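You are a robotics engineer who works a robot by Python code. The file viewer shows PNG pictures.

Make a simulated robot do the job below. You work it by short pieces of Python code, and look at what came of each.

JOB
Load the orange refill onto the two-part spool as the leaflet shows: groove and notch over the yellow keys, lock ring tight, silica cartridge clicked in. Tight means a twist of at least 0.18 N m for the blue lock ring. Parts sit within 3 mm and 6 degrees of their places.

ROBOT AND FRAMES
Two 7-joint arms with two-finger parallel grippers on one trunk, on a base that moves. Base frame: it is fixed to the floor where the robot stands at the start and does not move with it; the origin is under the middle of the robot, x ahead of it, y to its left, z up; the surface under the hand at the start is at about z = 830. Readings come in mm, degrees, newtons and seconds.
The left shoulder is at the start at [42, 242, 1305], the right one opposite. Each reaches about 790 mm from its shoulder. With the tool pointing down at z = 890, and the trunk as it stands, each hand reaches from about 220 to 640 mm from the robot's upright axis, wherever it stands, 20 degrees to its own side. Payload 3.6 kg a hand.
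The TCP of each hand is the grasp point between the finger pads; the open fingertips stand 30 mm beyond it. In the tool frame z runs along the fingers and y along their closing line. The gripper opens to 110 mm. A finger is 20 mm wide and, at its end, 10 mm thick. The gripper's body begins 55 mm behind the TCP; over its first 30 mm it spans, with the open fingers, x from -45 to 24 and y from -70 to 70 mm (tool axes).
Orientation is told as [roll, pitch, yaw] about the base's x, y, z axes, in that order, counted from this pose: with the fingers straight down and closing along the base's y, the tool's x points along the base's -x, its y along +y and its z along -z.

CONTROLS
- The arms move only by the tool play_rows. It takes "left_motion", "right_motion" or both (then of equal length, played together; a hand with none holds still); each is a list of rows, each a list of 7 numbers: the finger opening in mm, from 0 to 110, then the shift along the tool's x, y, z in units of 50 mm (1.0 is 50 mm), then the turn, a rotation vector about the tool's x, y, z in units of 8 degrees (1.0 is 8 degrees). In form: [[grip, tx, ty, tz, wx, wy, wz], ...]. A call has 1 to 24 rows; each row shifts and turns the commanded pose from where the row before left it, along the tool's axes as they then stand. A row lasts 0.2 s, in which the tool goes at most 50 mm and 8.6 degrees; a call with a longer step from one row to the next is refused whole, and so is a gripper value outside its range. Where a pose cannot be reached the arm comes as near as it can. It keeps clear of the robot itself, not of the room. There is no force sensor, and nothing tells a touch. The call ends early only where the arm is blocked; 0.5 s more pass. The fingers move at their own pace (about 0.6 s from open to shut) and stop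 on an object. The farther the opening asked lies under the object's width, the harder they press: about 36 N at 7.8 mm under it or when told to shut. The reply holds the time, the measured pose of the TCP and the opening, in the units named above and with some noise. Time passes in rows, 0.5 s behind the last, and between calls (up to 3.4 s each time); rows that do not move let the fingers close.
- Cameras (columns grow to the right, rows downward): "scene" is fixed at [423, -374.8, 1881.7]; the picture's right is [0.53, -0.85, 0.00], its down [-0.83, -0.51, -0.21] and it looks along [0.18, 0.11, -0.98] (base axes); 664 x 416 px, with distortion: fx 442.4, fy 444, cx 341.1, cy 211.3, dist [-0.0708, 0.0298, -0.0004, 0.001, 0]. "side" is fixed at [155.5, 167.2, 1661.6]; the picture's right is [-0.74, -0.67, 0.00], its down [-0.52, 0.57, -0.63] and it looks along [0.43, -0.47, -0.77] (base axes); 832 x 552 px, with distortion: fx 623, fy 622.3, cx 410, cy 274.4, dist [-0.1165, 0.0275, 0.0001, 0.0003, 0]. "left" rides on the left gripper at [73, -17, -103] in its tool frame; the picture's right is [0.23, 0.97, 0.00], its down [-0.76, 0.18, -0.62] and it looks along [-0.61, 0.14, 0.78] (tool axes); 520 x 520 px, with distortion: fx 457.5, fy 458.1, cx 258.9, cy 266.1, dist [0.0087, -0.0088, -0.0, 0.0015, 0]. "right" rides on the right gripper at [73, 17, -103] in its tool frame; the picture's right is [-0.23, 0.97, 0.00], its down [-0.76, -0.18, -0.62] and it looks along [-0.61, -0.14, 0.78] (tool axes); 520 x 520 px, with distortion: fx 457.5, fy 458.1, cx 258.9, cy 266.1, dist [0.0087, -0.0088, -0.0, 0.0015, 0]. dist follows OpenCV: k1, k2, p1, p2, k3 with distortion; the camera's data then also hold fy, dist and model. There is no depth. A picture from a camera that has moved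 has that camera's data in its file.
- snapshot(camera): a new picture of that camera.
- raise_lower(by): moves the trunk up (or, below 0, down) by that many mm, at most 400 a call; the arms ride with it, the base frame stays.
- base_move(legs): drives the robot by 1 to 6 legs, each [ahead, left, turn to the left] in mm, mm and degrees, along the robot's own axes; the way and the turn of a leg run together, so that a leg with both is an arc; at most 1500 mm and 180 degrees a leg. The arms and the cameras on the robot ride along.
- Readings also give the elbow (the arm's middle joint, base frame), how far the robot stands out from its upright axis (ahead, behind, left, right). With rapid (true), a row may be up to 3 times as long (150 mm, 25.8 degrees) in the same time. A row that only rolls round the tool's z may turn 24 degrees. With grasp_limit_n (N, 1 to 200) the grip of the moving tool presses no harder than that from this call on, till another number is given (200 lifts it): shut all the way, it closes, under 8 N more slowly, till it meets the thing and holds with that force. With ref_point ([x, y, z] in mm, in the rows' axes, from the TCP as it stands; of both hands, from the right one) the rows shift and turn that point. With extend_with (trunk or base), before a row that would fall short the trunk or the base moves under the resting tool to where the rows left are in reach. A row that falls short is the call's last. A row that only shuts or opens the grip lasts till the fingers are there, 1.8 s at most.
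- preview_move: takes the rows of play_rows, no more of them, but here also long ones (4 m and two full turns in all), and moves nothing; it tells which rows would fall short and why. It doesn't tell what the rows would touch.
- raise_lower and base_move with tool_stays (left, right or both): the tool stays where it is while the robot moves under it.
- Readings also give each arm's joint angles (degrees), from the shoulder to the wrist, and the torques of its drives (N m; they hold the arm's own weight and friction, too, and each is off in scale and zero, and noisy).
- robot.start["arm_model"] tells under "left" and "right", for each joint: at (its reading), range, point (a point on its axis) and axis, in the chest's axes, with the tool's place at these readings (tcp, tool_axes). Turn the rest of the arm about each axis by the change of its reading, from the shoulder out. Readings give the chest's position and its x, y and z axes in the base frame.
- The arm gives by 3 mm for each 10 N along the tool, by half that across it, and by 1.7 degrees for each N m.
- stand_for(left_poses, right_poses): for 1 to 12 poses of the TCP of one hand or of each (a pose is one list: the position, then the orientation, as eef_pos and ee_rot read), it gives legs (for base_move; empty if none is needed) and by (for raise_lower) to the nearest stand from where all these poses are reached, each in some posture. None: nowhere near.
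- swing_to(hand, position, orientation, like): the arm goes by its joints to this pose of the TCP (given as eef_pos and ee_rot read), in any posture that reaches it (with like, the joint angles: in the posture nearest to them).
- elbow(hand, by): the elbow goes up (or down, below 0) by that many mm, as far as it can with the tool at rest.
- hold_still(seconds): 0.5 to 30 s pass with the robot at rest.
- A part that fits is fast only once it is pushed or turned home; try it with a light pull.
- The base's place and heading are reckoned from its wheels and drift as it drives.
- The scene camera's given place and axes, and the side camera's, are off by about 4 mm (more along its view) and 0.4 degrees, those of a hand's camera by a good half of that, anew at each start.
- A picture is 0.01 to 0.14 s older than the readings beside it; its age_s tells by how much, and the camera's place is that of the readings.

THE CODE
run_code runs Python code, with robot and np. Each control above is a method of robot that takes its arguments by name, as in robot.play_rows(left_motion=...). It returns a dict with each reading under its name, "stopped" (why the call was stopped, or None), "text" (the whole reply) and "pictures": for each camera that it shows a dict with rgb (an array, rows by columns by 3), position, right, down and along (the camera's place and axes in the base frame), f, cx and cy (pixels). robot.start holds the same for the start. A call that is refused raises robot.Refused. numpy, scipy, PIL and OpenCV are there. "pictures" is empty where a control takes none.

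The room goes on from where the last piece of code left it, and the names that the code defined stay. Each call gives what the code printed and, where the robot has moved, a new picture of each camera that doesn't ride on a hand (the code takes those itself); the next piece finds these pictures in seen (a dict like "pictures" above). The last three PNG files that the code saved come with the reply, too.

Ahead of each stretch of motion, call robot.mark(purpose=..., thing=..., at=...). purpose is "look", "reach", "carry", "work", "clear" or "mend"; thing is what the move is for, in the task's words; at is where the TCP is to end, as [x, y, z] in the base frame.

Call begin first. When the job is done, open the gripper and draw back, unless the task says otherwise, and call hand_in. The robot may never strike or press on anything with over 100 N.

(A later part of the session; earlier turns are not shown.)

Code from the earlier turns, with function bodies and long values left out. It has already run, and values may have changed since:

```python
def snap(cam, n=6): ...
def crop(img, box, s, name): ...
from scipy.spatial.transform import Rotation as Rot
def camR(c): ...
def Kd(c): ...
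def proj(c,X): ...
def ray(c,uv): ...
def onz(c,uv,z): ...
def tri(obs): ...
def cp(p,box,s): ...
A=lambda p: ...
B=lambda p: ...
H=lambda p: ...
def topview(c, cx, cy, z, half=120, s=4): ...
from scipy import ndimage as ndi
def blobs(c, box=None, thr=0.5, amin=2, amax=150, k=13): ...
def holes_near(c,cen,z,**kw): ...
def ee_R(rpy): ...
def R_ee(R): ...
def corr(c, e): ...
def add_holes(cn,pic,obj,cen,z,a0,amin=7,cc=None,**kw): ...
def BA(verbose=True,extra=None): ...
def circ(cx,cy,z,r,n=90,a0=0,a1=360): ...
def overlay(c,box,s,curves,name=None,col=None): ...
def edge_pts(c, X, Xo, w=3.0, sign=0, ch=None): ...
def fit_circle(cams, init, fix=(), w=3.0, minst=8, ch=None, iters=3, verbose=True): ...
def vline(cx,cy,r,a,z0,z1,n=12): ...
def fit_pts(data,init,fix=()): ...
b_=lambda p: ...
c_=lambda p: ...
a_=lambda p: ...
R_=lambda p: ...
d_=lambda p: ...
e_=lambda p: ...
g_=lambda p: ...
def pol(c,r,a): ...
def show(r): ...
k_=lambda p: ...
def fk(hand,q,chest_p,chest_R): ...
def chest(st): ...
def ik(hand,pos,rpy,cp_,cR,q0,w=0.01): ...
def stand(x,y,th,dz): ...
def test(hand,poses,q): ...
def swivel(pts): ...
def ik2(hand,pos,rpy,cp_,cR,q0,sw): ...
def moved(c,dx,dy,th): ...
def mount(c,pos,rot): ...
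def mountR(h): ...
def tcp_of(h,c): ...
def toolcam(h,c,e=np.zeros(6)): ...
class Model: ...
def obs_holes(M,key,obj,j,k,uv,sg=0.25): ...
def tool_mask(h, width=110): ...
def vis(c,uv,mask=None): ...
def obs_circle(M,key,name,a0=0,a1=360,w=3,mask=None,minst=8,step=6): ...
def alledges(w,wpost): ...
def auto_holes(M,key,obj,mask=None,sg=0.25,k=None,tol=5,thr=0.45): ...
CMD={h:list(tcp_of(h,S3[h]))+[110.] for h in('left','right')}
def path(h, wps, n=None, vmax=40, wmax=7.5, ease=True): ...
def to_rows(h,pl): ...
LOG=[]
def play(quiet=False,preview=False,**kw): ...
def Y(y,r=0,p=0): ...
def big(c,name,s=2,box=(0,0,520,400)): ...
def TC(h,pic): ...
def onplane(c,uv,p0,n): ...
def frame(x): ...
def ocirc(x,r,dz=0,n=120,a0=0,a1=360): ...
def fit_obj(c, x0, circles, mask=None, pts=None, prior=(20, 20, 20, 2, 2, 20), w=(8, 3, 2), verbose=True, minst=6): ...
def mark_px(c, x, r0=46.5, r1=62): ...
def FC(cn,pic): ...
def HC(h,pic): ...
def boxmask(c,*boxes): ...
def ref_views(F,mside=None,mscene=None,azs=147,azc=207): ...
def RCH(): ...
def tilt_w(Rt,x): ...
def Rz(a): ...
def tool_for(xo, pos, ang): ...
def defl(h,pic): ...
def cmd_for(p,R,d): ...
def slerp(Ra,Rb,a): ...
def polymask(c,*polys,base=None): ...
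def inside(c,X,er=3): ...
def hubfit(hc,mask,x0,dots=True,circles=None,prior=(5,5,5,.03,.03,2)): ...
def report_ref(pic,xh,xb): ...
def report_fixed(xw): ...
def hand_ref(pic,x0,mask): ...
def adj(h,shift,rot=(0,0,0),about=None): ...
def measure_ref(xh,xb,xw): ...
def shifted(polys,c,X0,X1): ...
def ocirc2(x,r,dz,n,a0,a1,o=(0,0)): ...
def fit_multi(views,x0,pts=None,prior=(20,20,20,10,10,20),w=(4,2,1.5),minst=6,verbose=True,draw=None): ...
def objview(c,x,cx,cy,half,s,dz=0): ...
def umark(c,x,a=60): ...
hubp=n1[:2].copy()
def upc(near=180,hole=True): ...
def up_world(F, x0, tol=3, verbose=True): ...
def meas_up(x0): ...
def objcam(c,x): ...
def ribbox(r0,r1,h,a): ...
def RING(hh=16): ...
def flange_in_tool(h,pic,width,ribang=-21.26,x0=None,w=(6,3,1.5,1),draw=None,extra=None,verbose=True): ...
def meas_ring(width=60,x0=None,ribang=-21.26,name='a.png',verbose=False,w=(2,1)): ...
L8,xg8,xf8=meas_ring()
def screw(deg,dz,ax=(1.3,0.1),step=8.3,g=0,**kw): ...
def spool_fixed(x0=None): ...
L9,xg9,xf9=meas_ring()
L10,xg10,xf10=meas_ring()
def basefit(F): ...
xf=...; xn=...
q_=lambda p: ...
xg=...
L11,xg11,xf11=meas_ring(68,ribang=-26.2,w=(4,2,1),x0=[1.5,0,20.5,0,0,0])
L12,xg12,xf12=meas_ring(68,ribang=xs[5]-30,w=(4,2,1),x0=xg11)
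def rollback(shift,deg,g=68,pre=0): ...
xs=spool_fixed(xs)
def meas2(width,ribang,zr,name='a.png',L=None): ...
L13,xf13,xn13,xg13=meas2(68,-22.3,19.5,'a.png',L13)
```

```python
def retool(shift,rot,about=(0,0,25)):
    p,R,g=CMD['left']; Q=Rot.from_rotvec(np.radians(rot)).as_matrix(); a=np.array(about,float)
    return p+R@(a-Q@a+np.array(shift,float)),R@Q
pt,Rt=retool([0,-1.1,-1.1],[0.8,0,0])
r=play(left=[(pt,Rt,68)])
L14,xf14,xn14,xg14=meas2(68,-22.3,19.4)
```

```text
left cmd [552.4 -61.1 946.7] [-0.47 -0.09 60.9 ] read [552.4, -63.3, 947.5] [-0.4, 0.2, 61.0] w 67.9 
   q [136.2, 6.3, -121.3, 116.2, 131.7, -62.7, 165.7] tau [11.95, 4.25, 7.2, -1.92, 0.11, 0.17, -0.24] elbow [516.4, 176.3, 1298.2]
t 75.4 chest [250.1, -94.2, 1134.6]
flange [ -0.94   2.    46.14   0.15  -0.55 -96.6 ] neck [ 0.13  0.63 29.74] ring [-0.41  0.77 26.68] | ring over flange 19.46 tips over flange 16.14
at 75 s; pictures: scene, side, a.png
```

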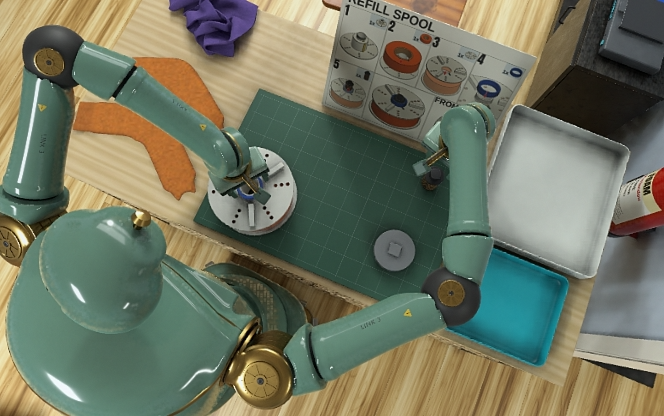

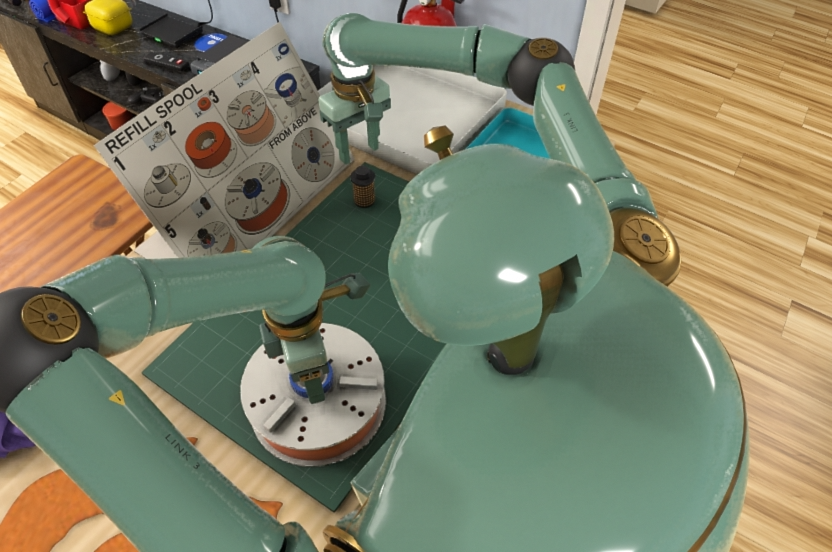

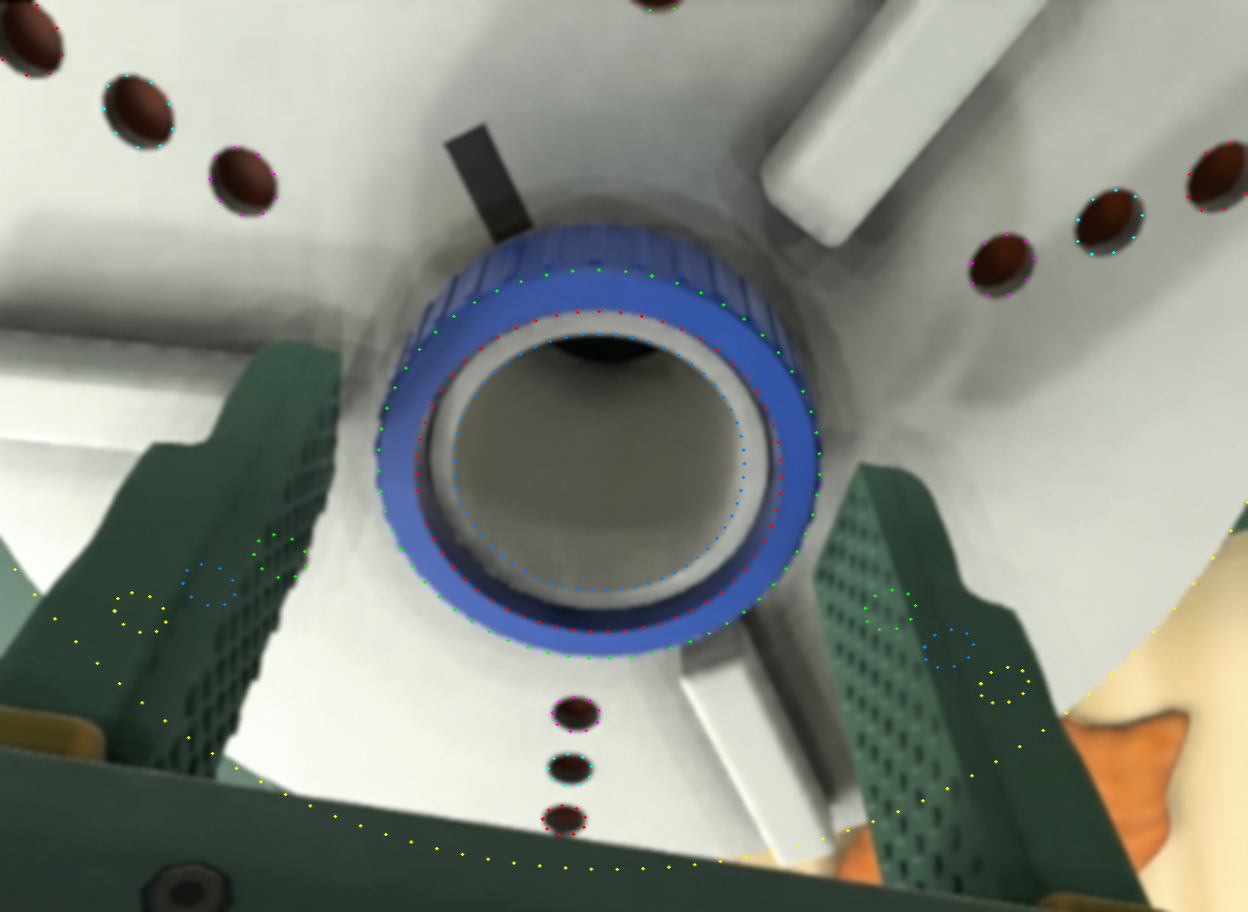

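```python
pt,Rt=retool([0,0.4,0.5],[0,-0.2,0])
r=play(left=[(pt,Rt,0)]*4)
assert 56<r['left_width']<60
L15,xf15,xn15,xg15=meas2(60,-22.3,19.4)
```

```text
left cmd [552.1 -61.  946.2] [-0.47 -0.29 60.9 ] read [552.5, -65.0, 946.9] [-0.3, 0.1, 60.8] w 57.6 
   q [136.3, 6.1, -121.5, 116.4, 131.6, -62.7, 166.0] tau [12.5, 4.62, 7.09, -1.87, -0.25, 0.32, -0.23] elbow [520.9, 181.5, 1296.9]
t 76.2 chest [249.9, -94.2, 1134.7]
flange [ -0.22   1.26  45.61   0.21  -0.24 -96.57] neck [ 0.7   0.01 29.21] ring [ 0.11  0.15 26.19] | ring over flange 19.42 tips over flange 15.61
at 76 s; pictures: scene, side, a.png
```

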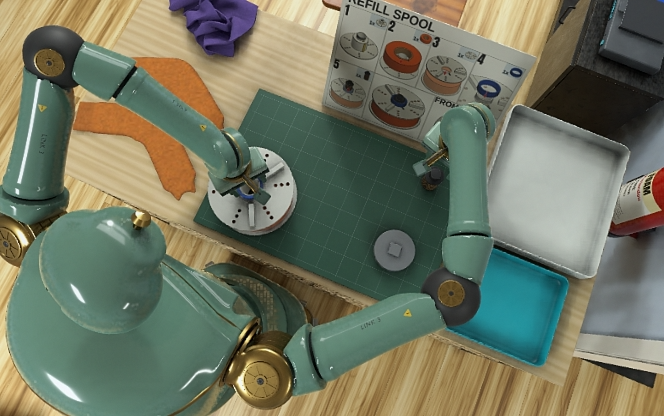

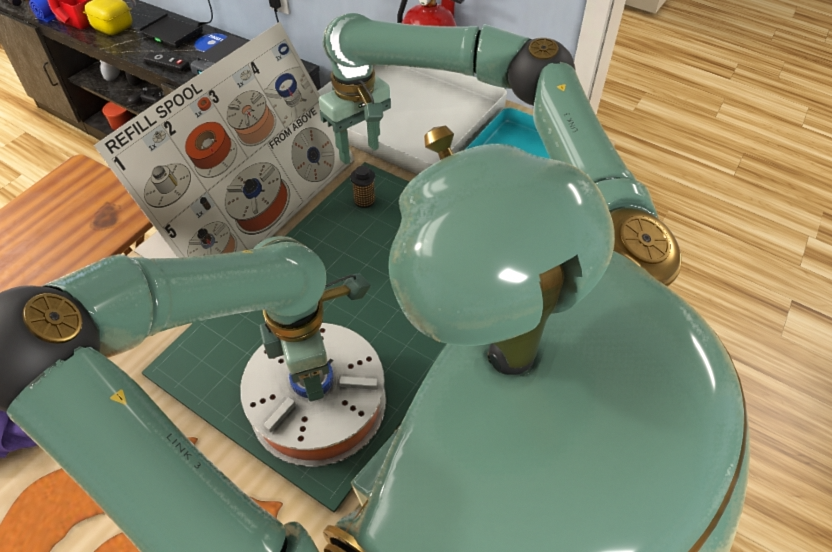

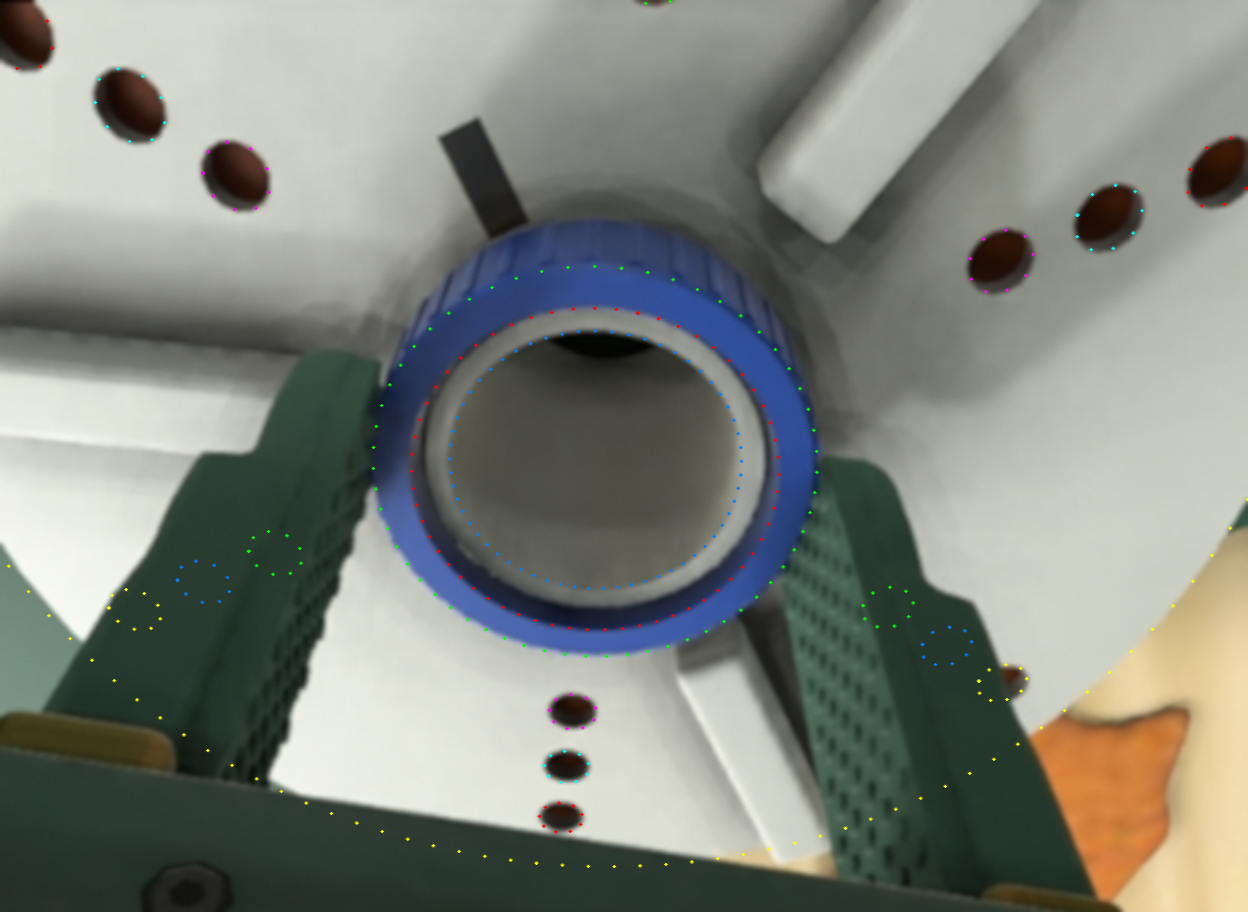

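```python
r=screw(160,1.33+0.6,ax=(0.4,0.05))
xs=spool_fixed(xs); L16,xf16,xn16,xg16=meas2(60,xs[5]-30,18.1)
```

```text
left cmd [551.7 -61.7 944.3] [ -0.47  -0.29 -99.1 ] read [552.3, -64.7, 944.4] [-0.5, -0.3, -99.2] w 57.6 
   q [108.5, 15.1, -95.7, 115.8, 125.7, -100.1, 27.4] tau [12.27, 3.03, 9.45, 0.73, 0.58, 0.47, -0.18] elbow [554.6, 224.7, 1165.4]
t 80.7 chest [250.2, -94.3, 1134.8]
upper flange [552.07 -61.23 900.08   0.04   0.13   7.78] 25 mad 0.038 notch -82.22
flange [  1.31  -0.59  44.2   -0.14   0.57 103.2 ] neck [ 0.72 -0.05 27.81] ring [-0.56  0.23 27.01] | ring over flange 17.19 tips over flange 14.2
at 81 s; pictures: scene, side, a.png
```

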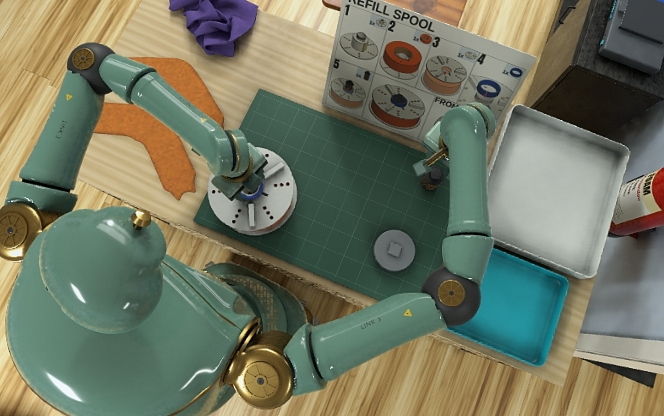

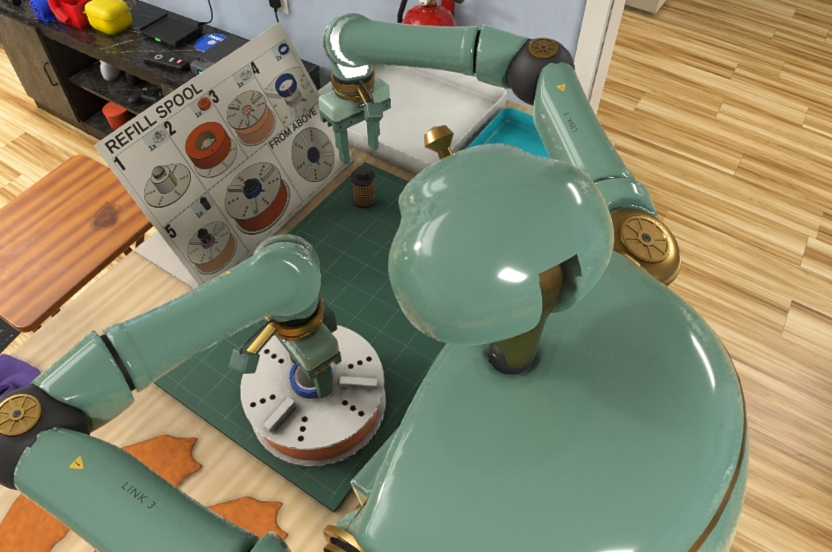

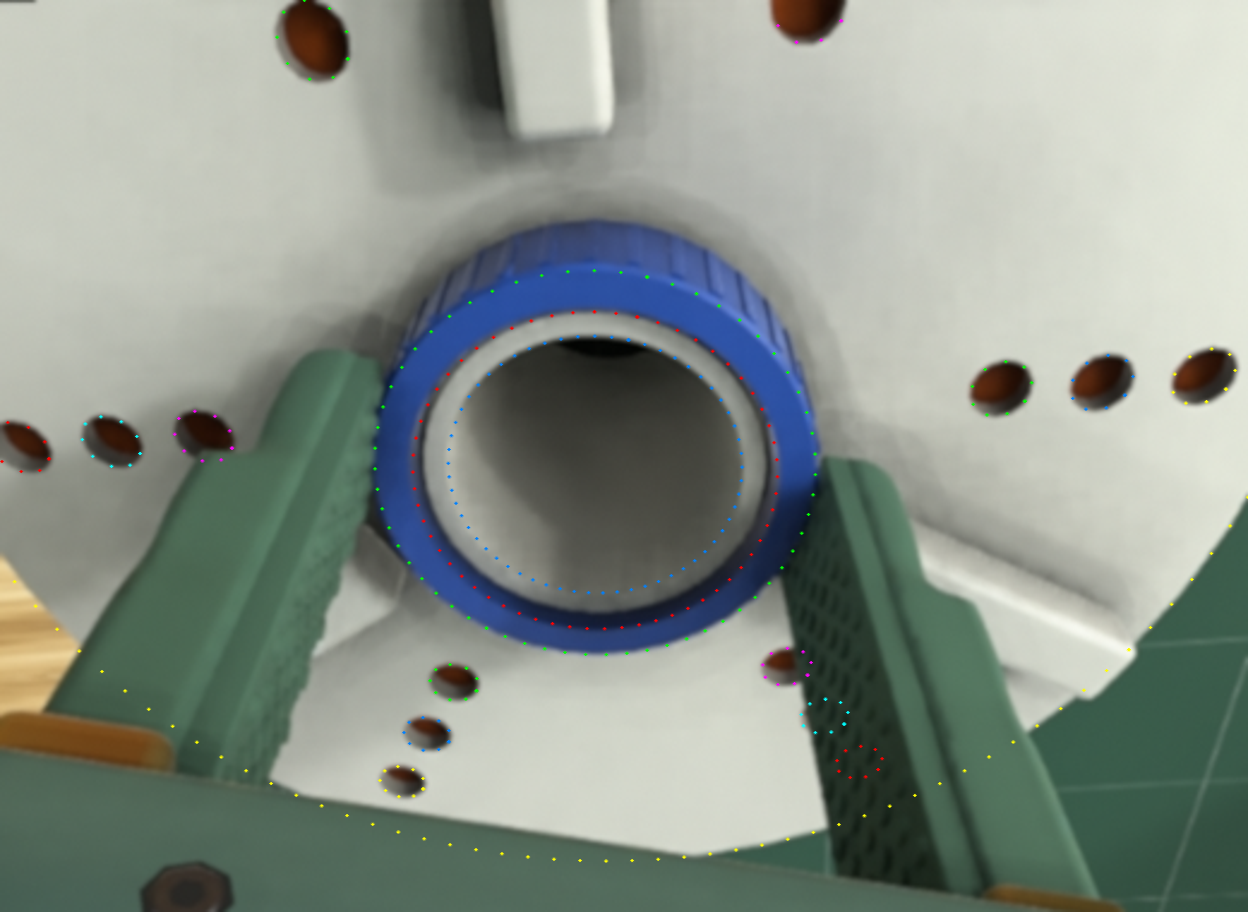

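```python
TQ=[]
def step(deg,dz=None,**kw):
    global xs,LL,xf,xn,xg
    r=screw(deg,deg*3/360 if dz is None else dz,ax=(0.4,0.05),quiet=True,**kw)
    xs=spool_fixed(xs); LL,xf,xn,xg=meas2(60,xs[5]-30,17)
    yc=R_ee(CMD['left'][1])[2]; TQ.append(r['left_joint torques'][6])
    print('  yaw cmd',round(yc,2),'read',r['left_ee_rot'],'w',r['left_width'],'q',r['left_joint angles'],'tau',r['left_joint torques'],'elbow',r['left_elbow'],[l for l in r['text'].split('\n') if 'left joints allow' in l])
    return r
r=step(100)
```

```text
upper flange [552.06 -61.24 899.95   0.06   0.18   7.78] 27 mad 0.053 notch -82.22
flange [-0.55 -0.53 43.63 -0.16  0.26  3.17] neck [ 0.57 -0.04 27.22] ring [-1.57  0.22 28.33] | ring over flange 15.3 tips over flange 13.63
  yaw cmd 160.9 read [-0.5, -0.5, 160.6] w 57.6 q [92.1, 14.1, -80.4, 115.8, 129.6, -125.9, -58.5] tau [12.51, 0.63, 9.29, 2.0, 0.23, 0.69, -0.29] elbow [553.8, 217.7, 1083.5] ["left joints allow a turn about the tool's z of: [140.0, -300.0]"]
at 84 s; pictures: scene, side, a.png
```

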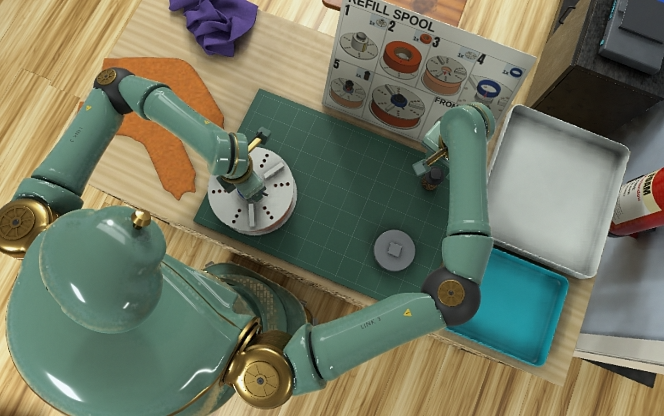

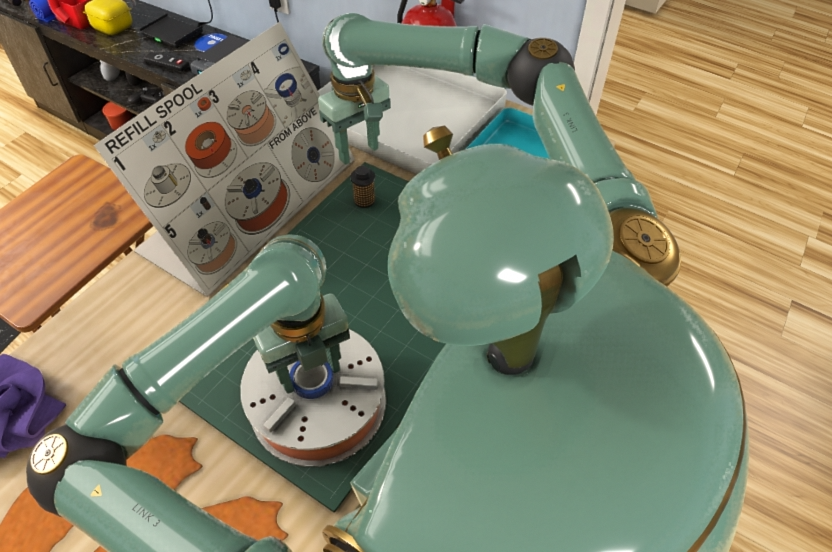

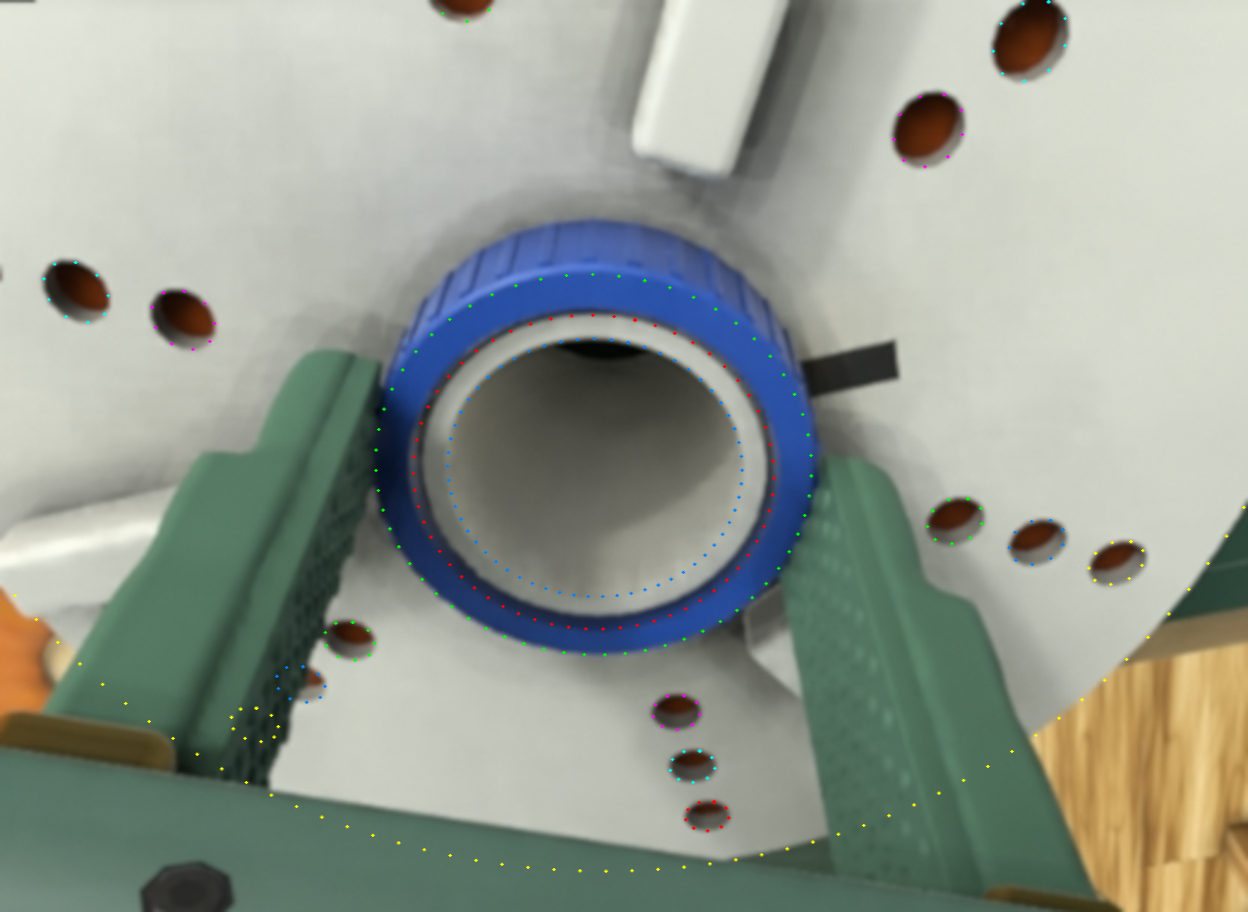

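```python
for i in range(3):
    a0=xs[5]; r=step(35)
    if abs(xs[5]-a0)>0.5 or TQ[-1]<-0.38: break
```

```text
upper flange [553.45 -62.29 900.02   0.13  -0.1    2.95] 15 mad 0.043 notch -87.05
flange [  0.34  -1.17  43.42   0.29   0.17 -26.62] neck [ 0.56 -0.06 27.02] ring [-1.67  0.18 28.45] | ring over flange 14.97 tips over flange 13.42
  yaw cmd 125.9 read [0.0, -0.4, 126.0] w 57.6 q [86.3, 13.1, -75.1, 116.0, 132.3, -135.8, -87.7] tau [11.71, -0.33, 8.05, 1.84, 0.33, 0.52, -0.34] elbow [547.8, 214.0, 1055.7] ["left joints allow a turn about the tool's z of: [100.0, -330.0]"]
at 85 s; pictures: scene, side, a.png
```

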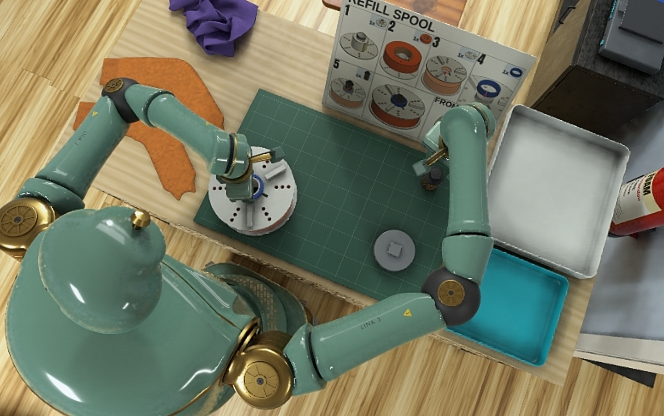

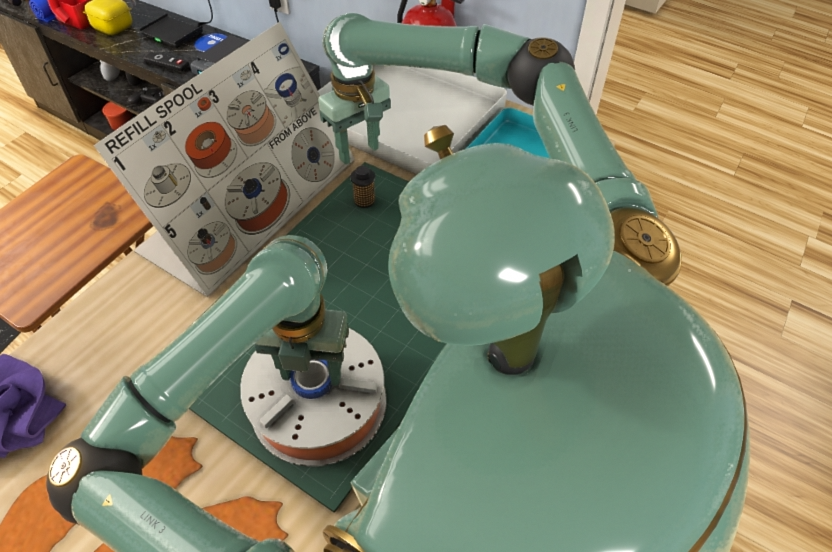

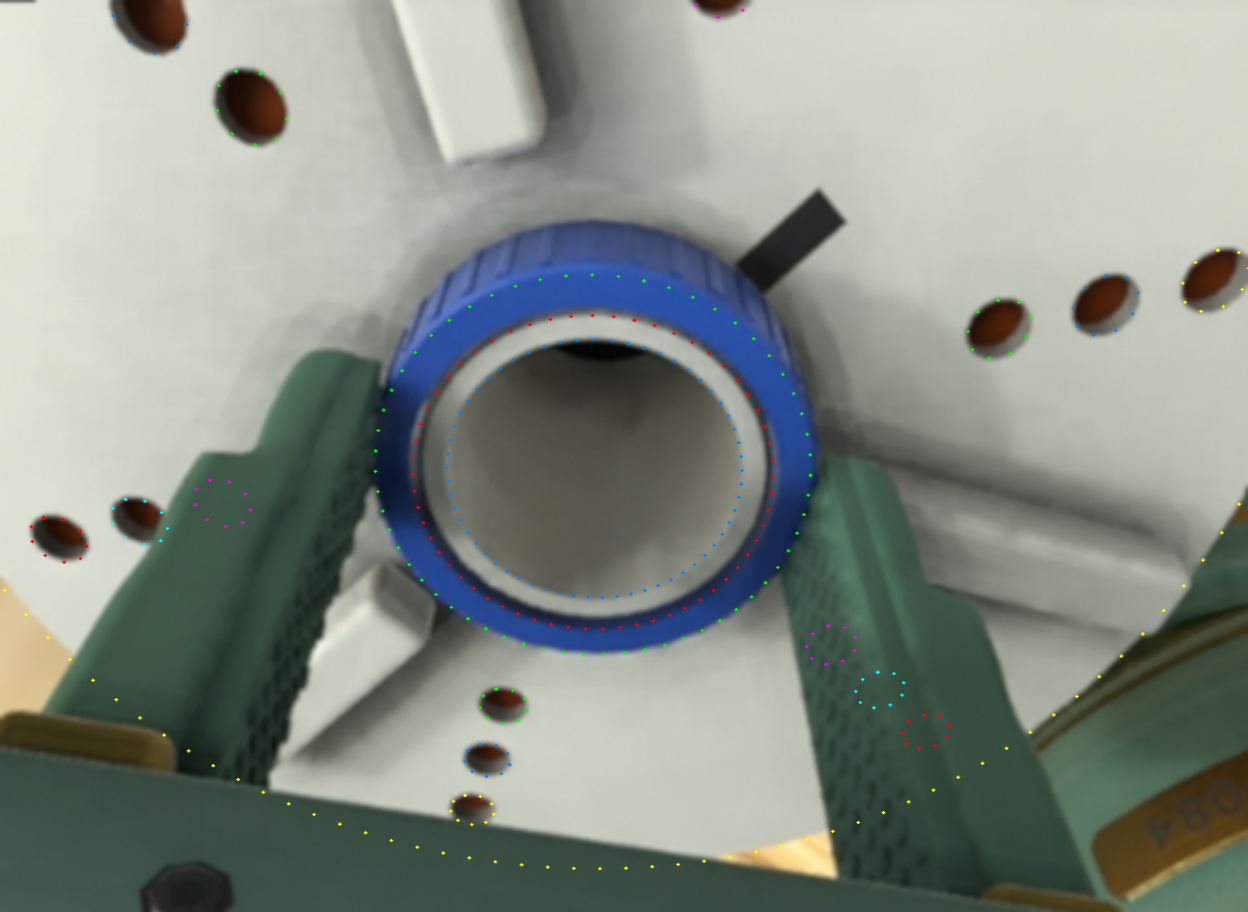

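```python
F28={c:FC(c,snap(c,12)) for c in('scene','side')}
crop(F28['side']['rgb'],(275,345,375,425),13,'b.png'); basefit(F28)
crop(LL['rgb'],(140,70,360,290),6,'a.png')
crop(F28['scene']['rgb'],(220,160,290,225),16,'c.png')
```

```text
fit [551.55 -63.4  839.6    0.    -0.    -0.  ] mad 0.213 [21, 13] sd [0.19 0.23 0.02 0.   0.   0.02]
at 85 s; pictures: b.png, a.png, c.png
```

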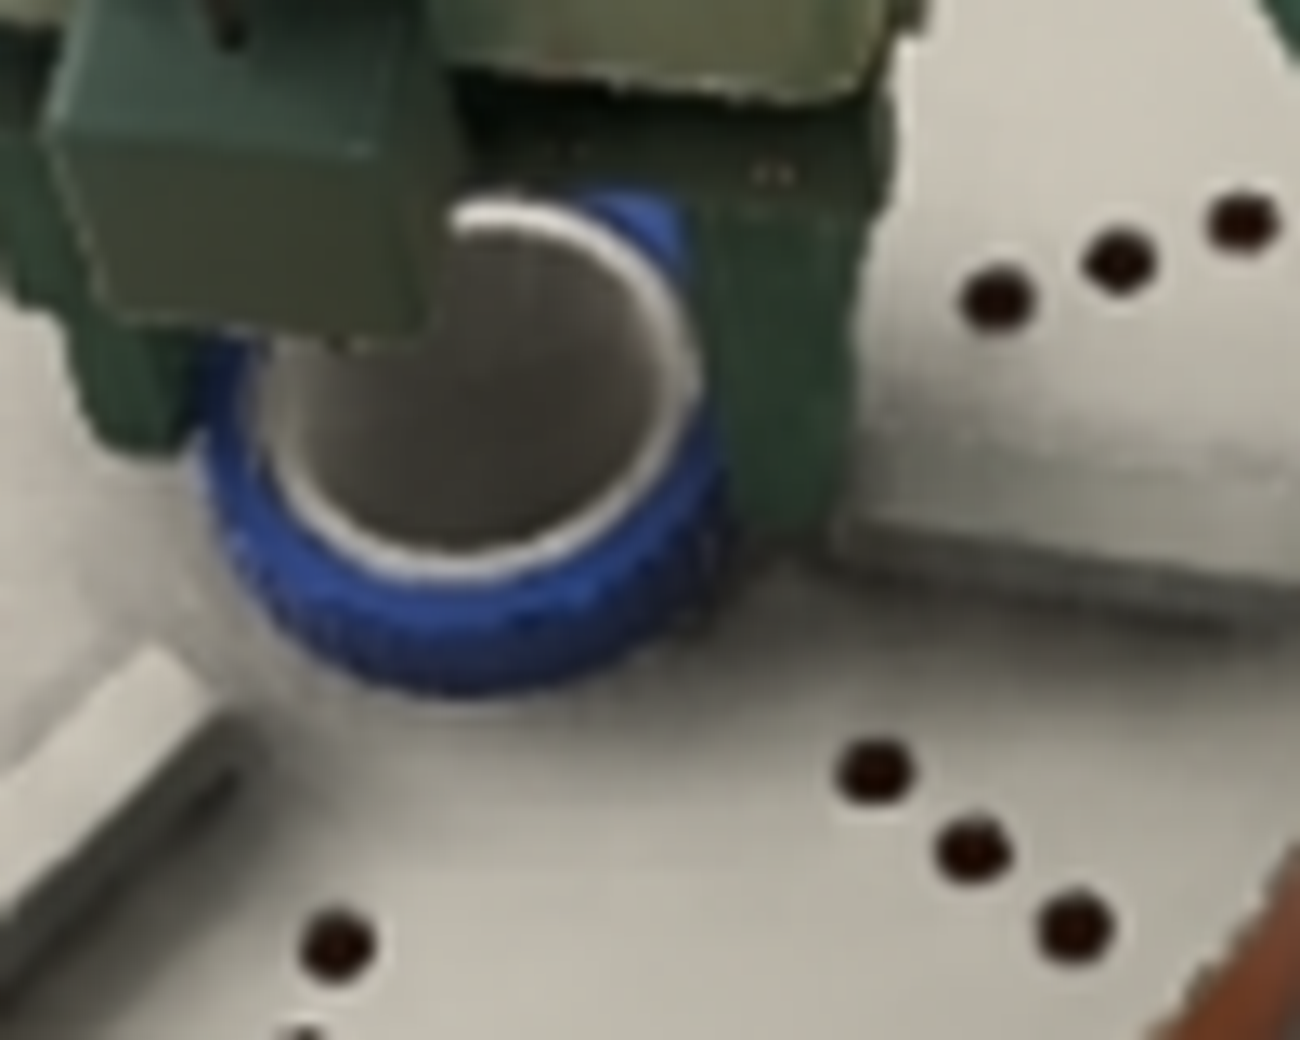

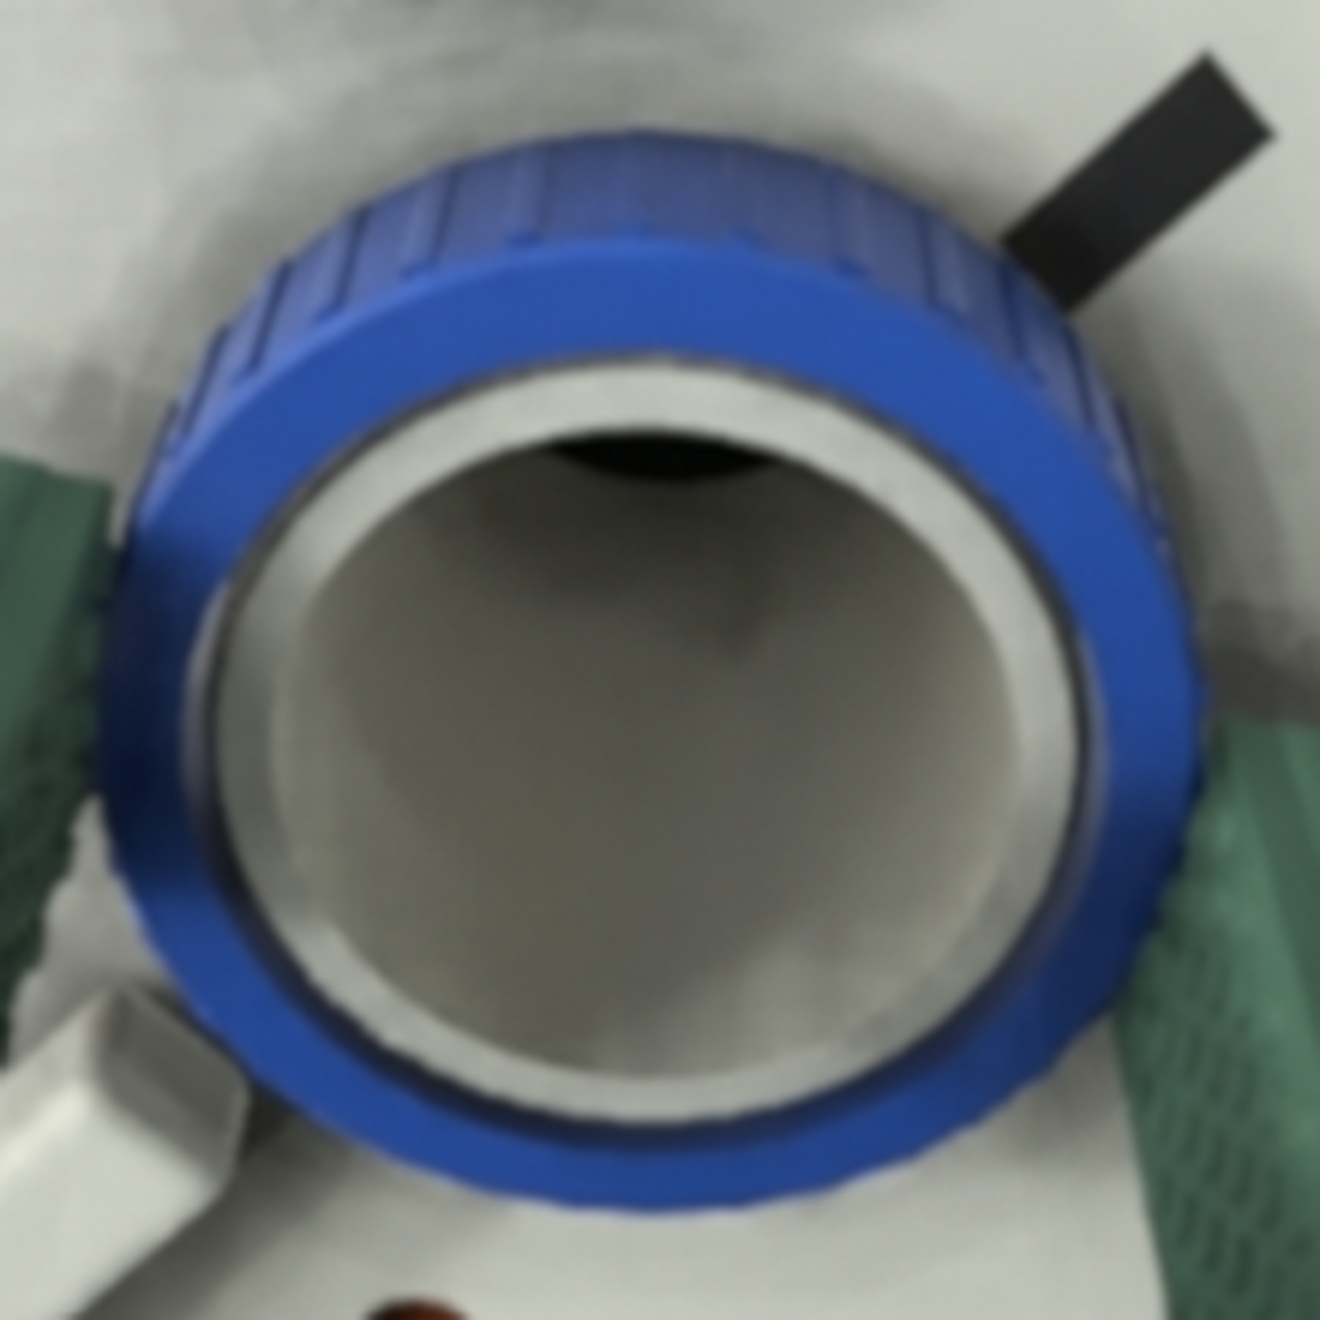

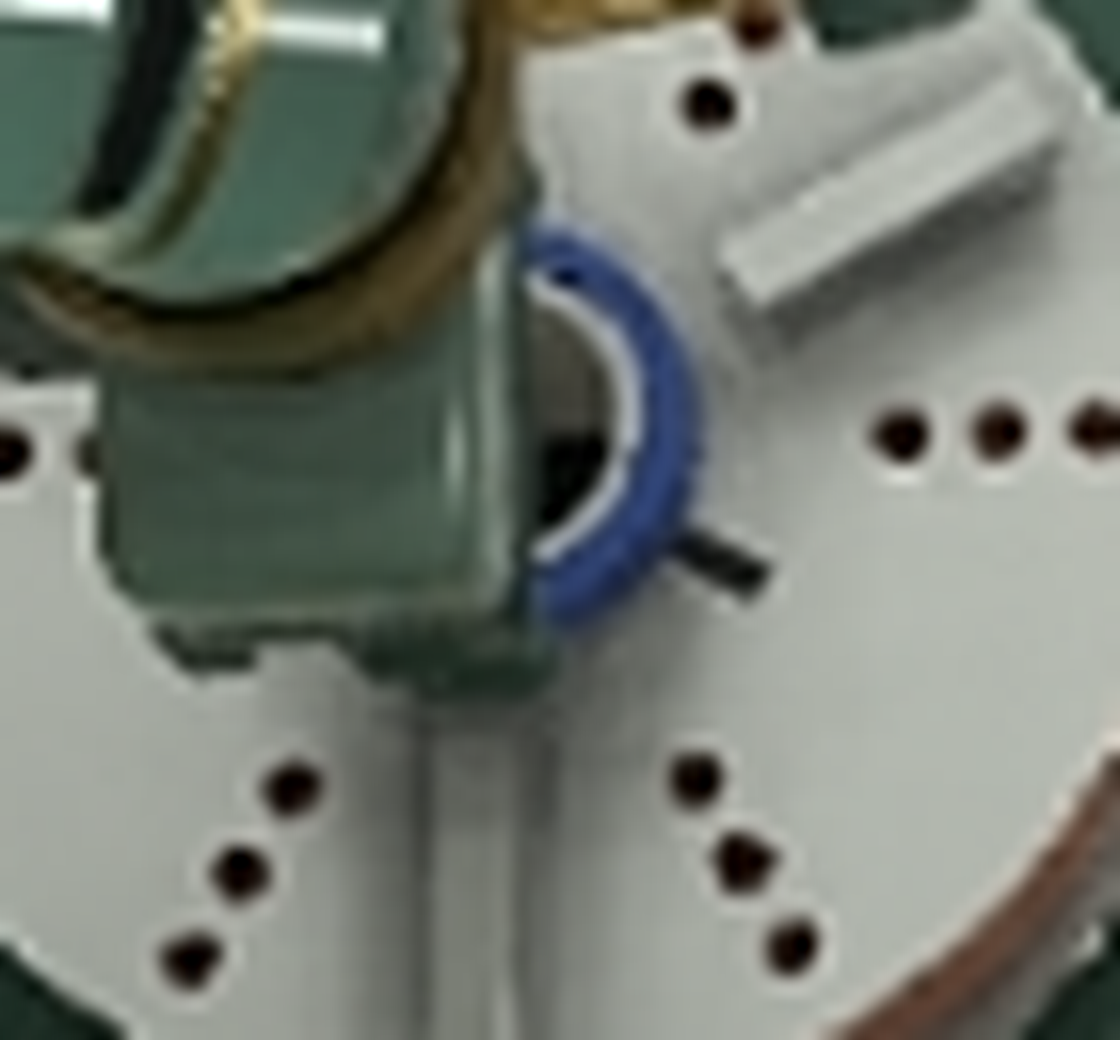

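```python
r=step(6,step=3) if False else None
r=screw(6,0.05,ax=(0.4,0.05),step=3,quiet=True); print(r['left_ee_rot'],R_ee(CMD['left'][1]),r['left_joint torques'],r['left_joint angles'])
xs=spool_fixed(xs); LL,xf,xn,xg=meas2(60,xs[5]-30,17)
```

```text
[0.1, -0.3, 120.2] [ -0.472  -0.288 119.901] [12.88, -0.45, 8.21, 2.54, 0.19, 0.39, -0.33] [85.6, 12.9, -74.4, 116.0, 132.9, -137.2, -92.6]
upper flange [553.5  -62.31 899.96  -0.03  -0.04   2.98] 24 mad 0.048 notch -87.02
flange [  0.24  -1.18  43.39   0.37   0.25 -32.29] neck [ 0.55 -0.06 26.99] ring [-1.74  0.23 28.54] | ring over flange 14.84 tips over flange 13.39
at 86 s; pictures: scene, side, a.png
```

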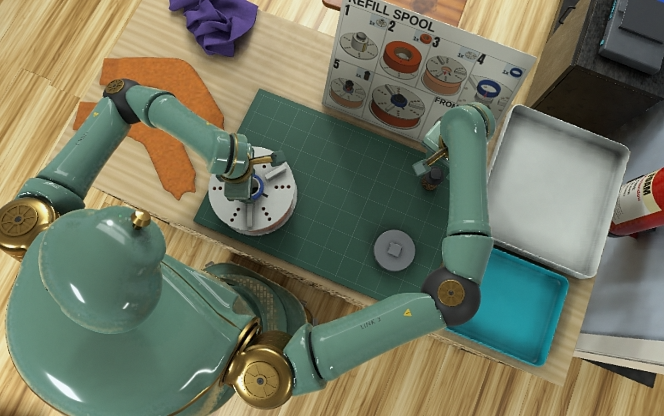

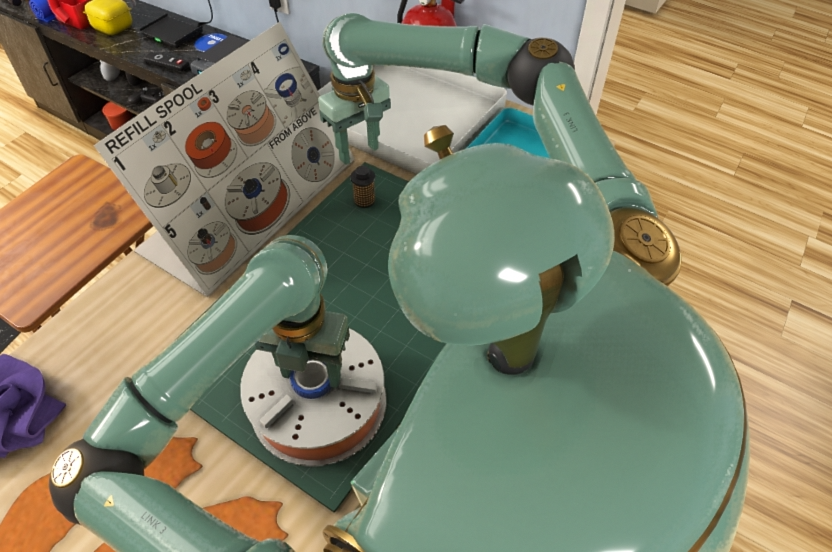

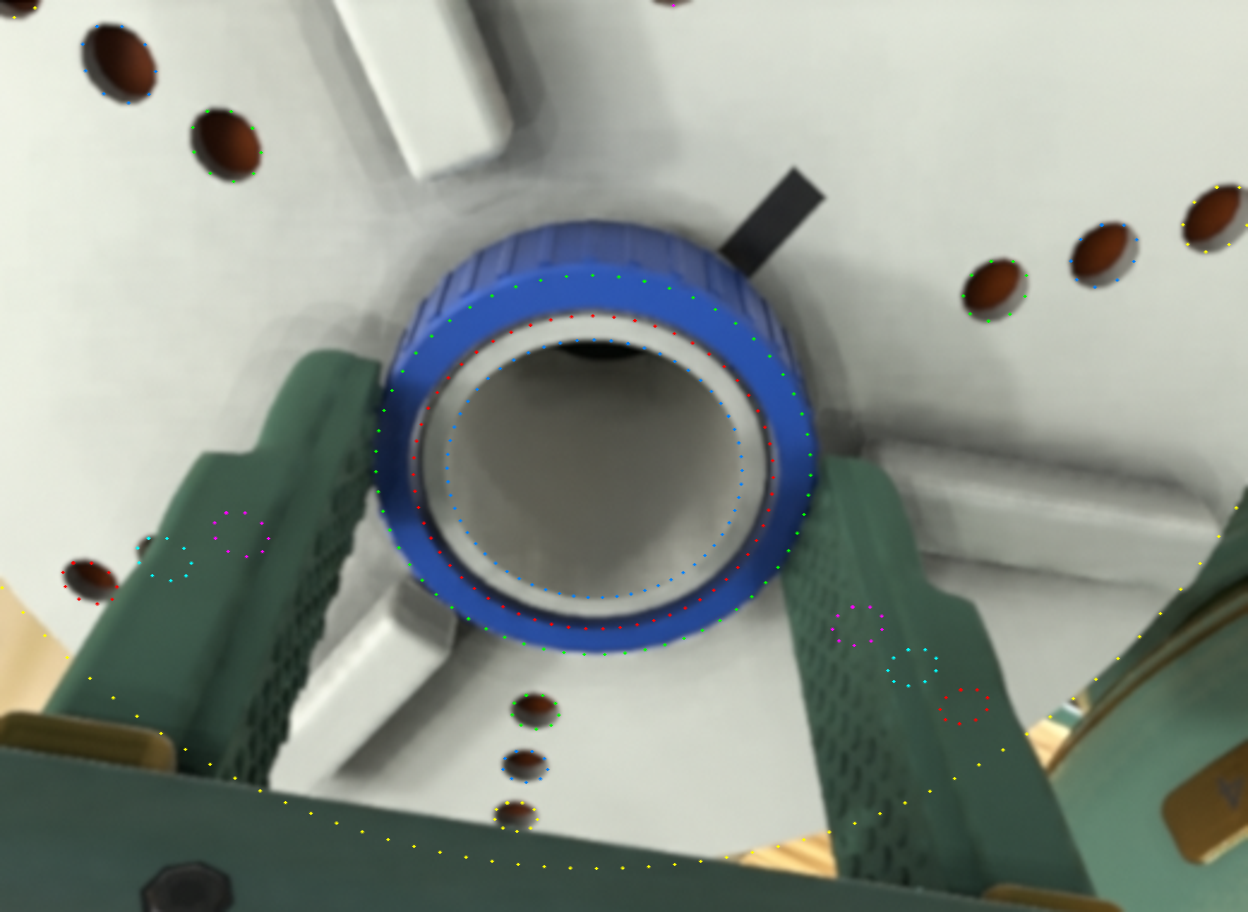

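```python
robot.mark(purpose='mend',thing='upper spool flange',at=[*map(float,hubp),939.0])
p,R,_=CMD['left']; p1=p+[0,0,2.8]
r=play(left=[(p1,R,0),(p1,R,68),(p1,R,68)],quiet=True); print(r['left_width'],r['left_eef_pos']); assert r['left_width']>66
L,xf,xn,xg=meas2(68,xs[5]-30,17.3)
```

```text
67.9 [550.6, -64.8, 946.0]
flange [ -0.19  -1.75  44.84   0.4    0.26 -32.96] neck [ 0.1  -0.62 28.44] ring [-1.99 -0.3  29.73] | ring over flange 15.12 tips over flange 14.84
at 87 s; pictures: scene, side, a.png
```

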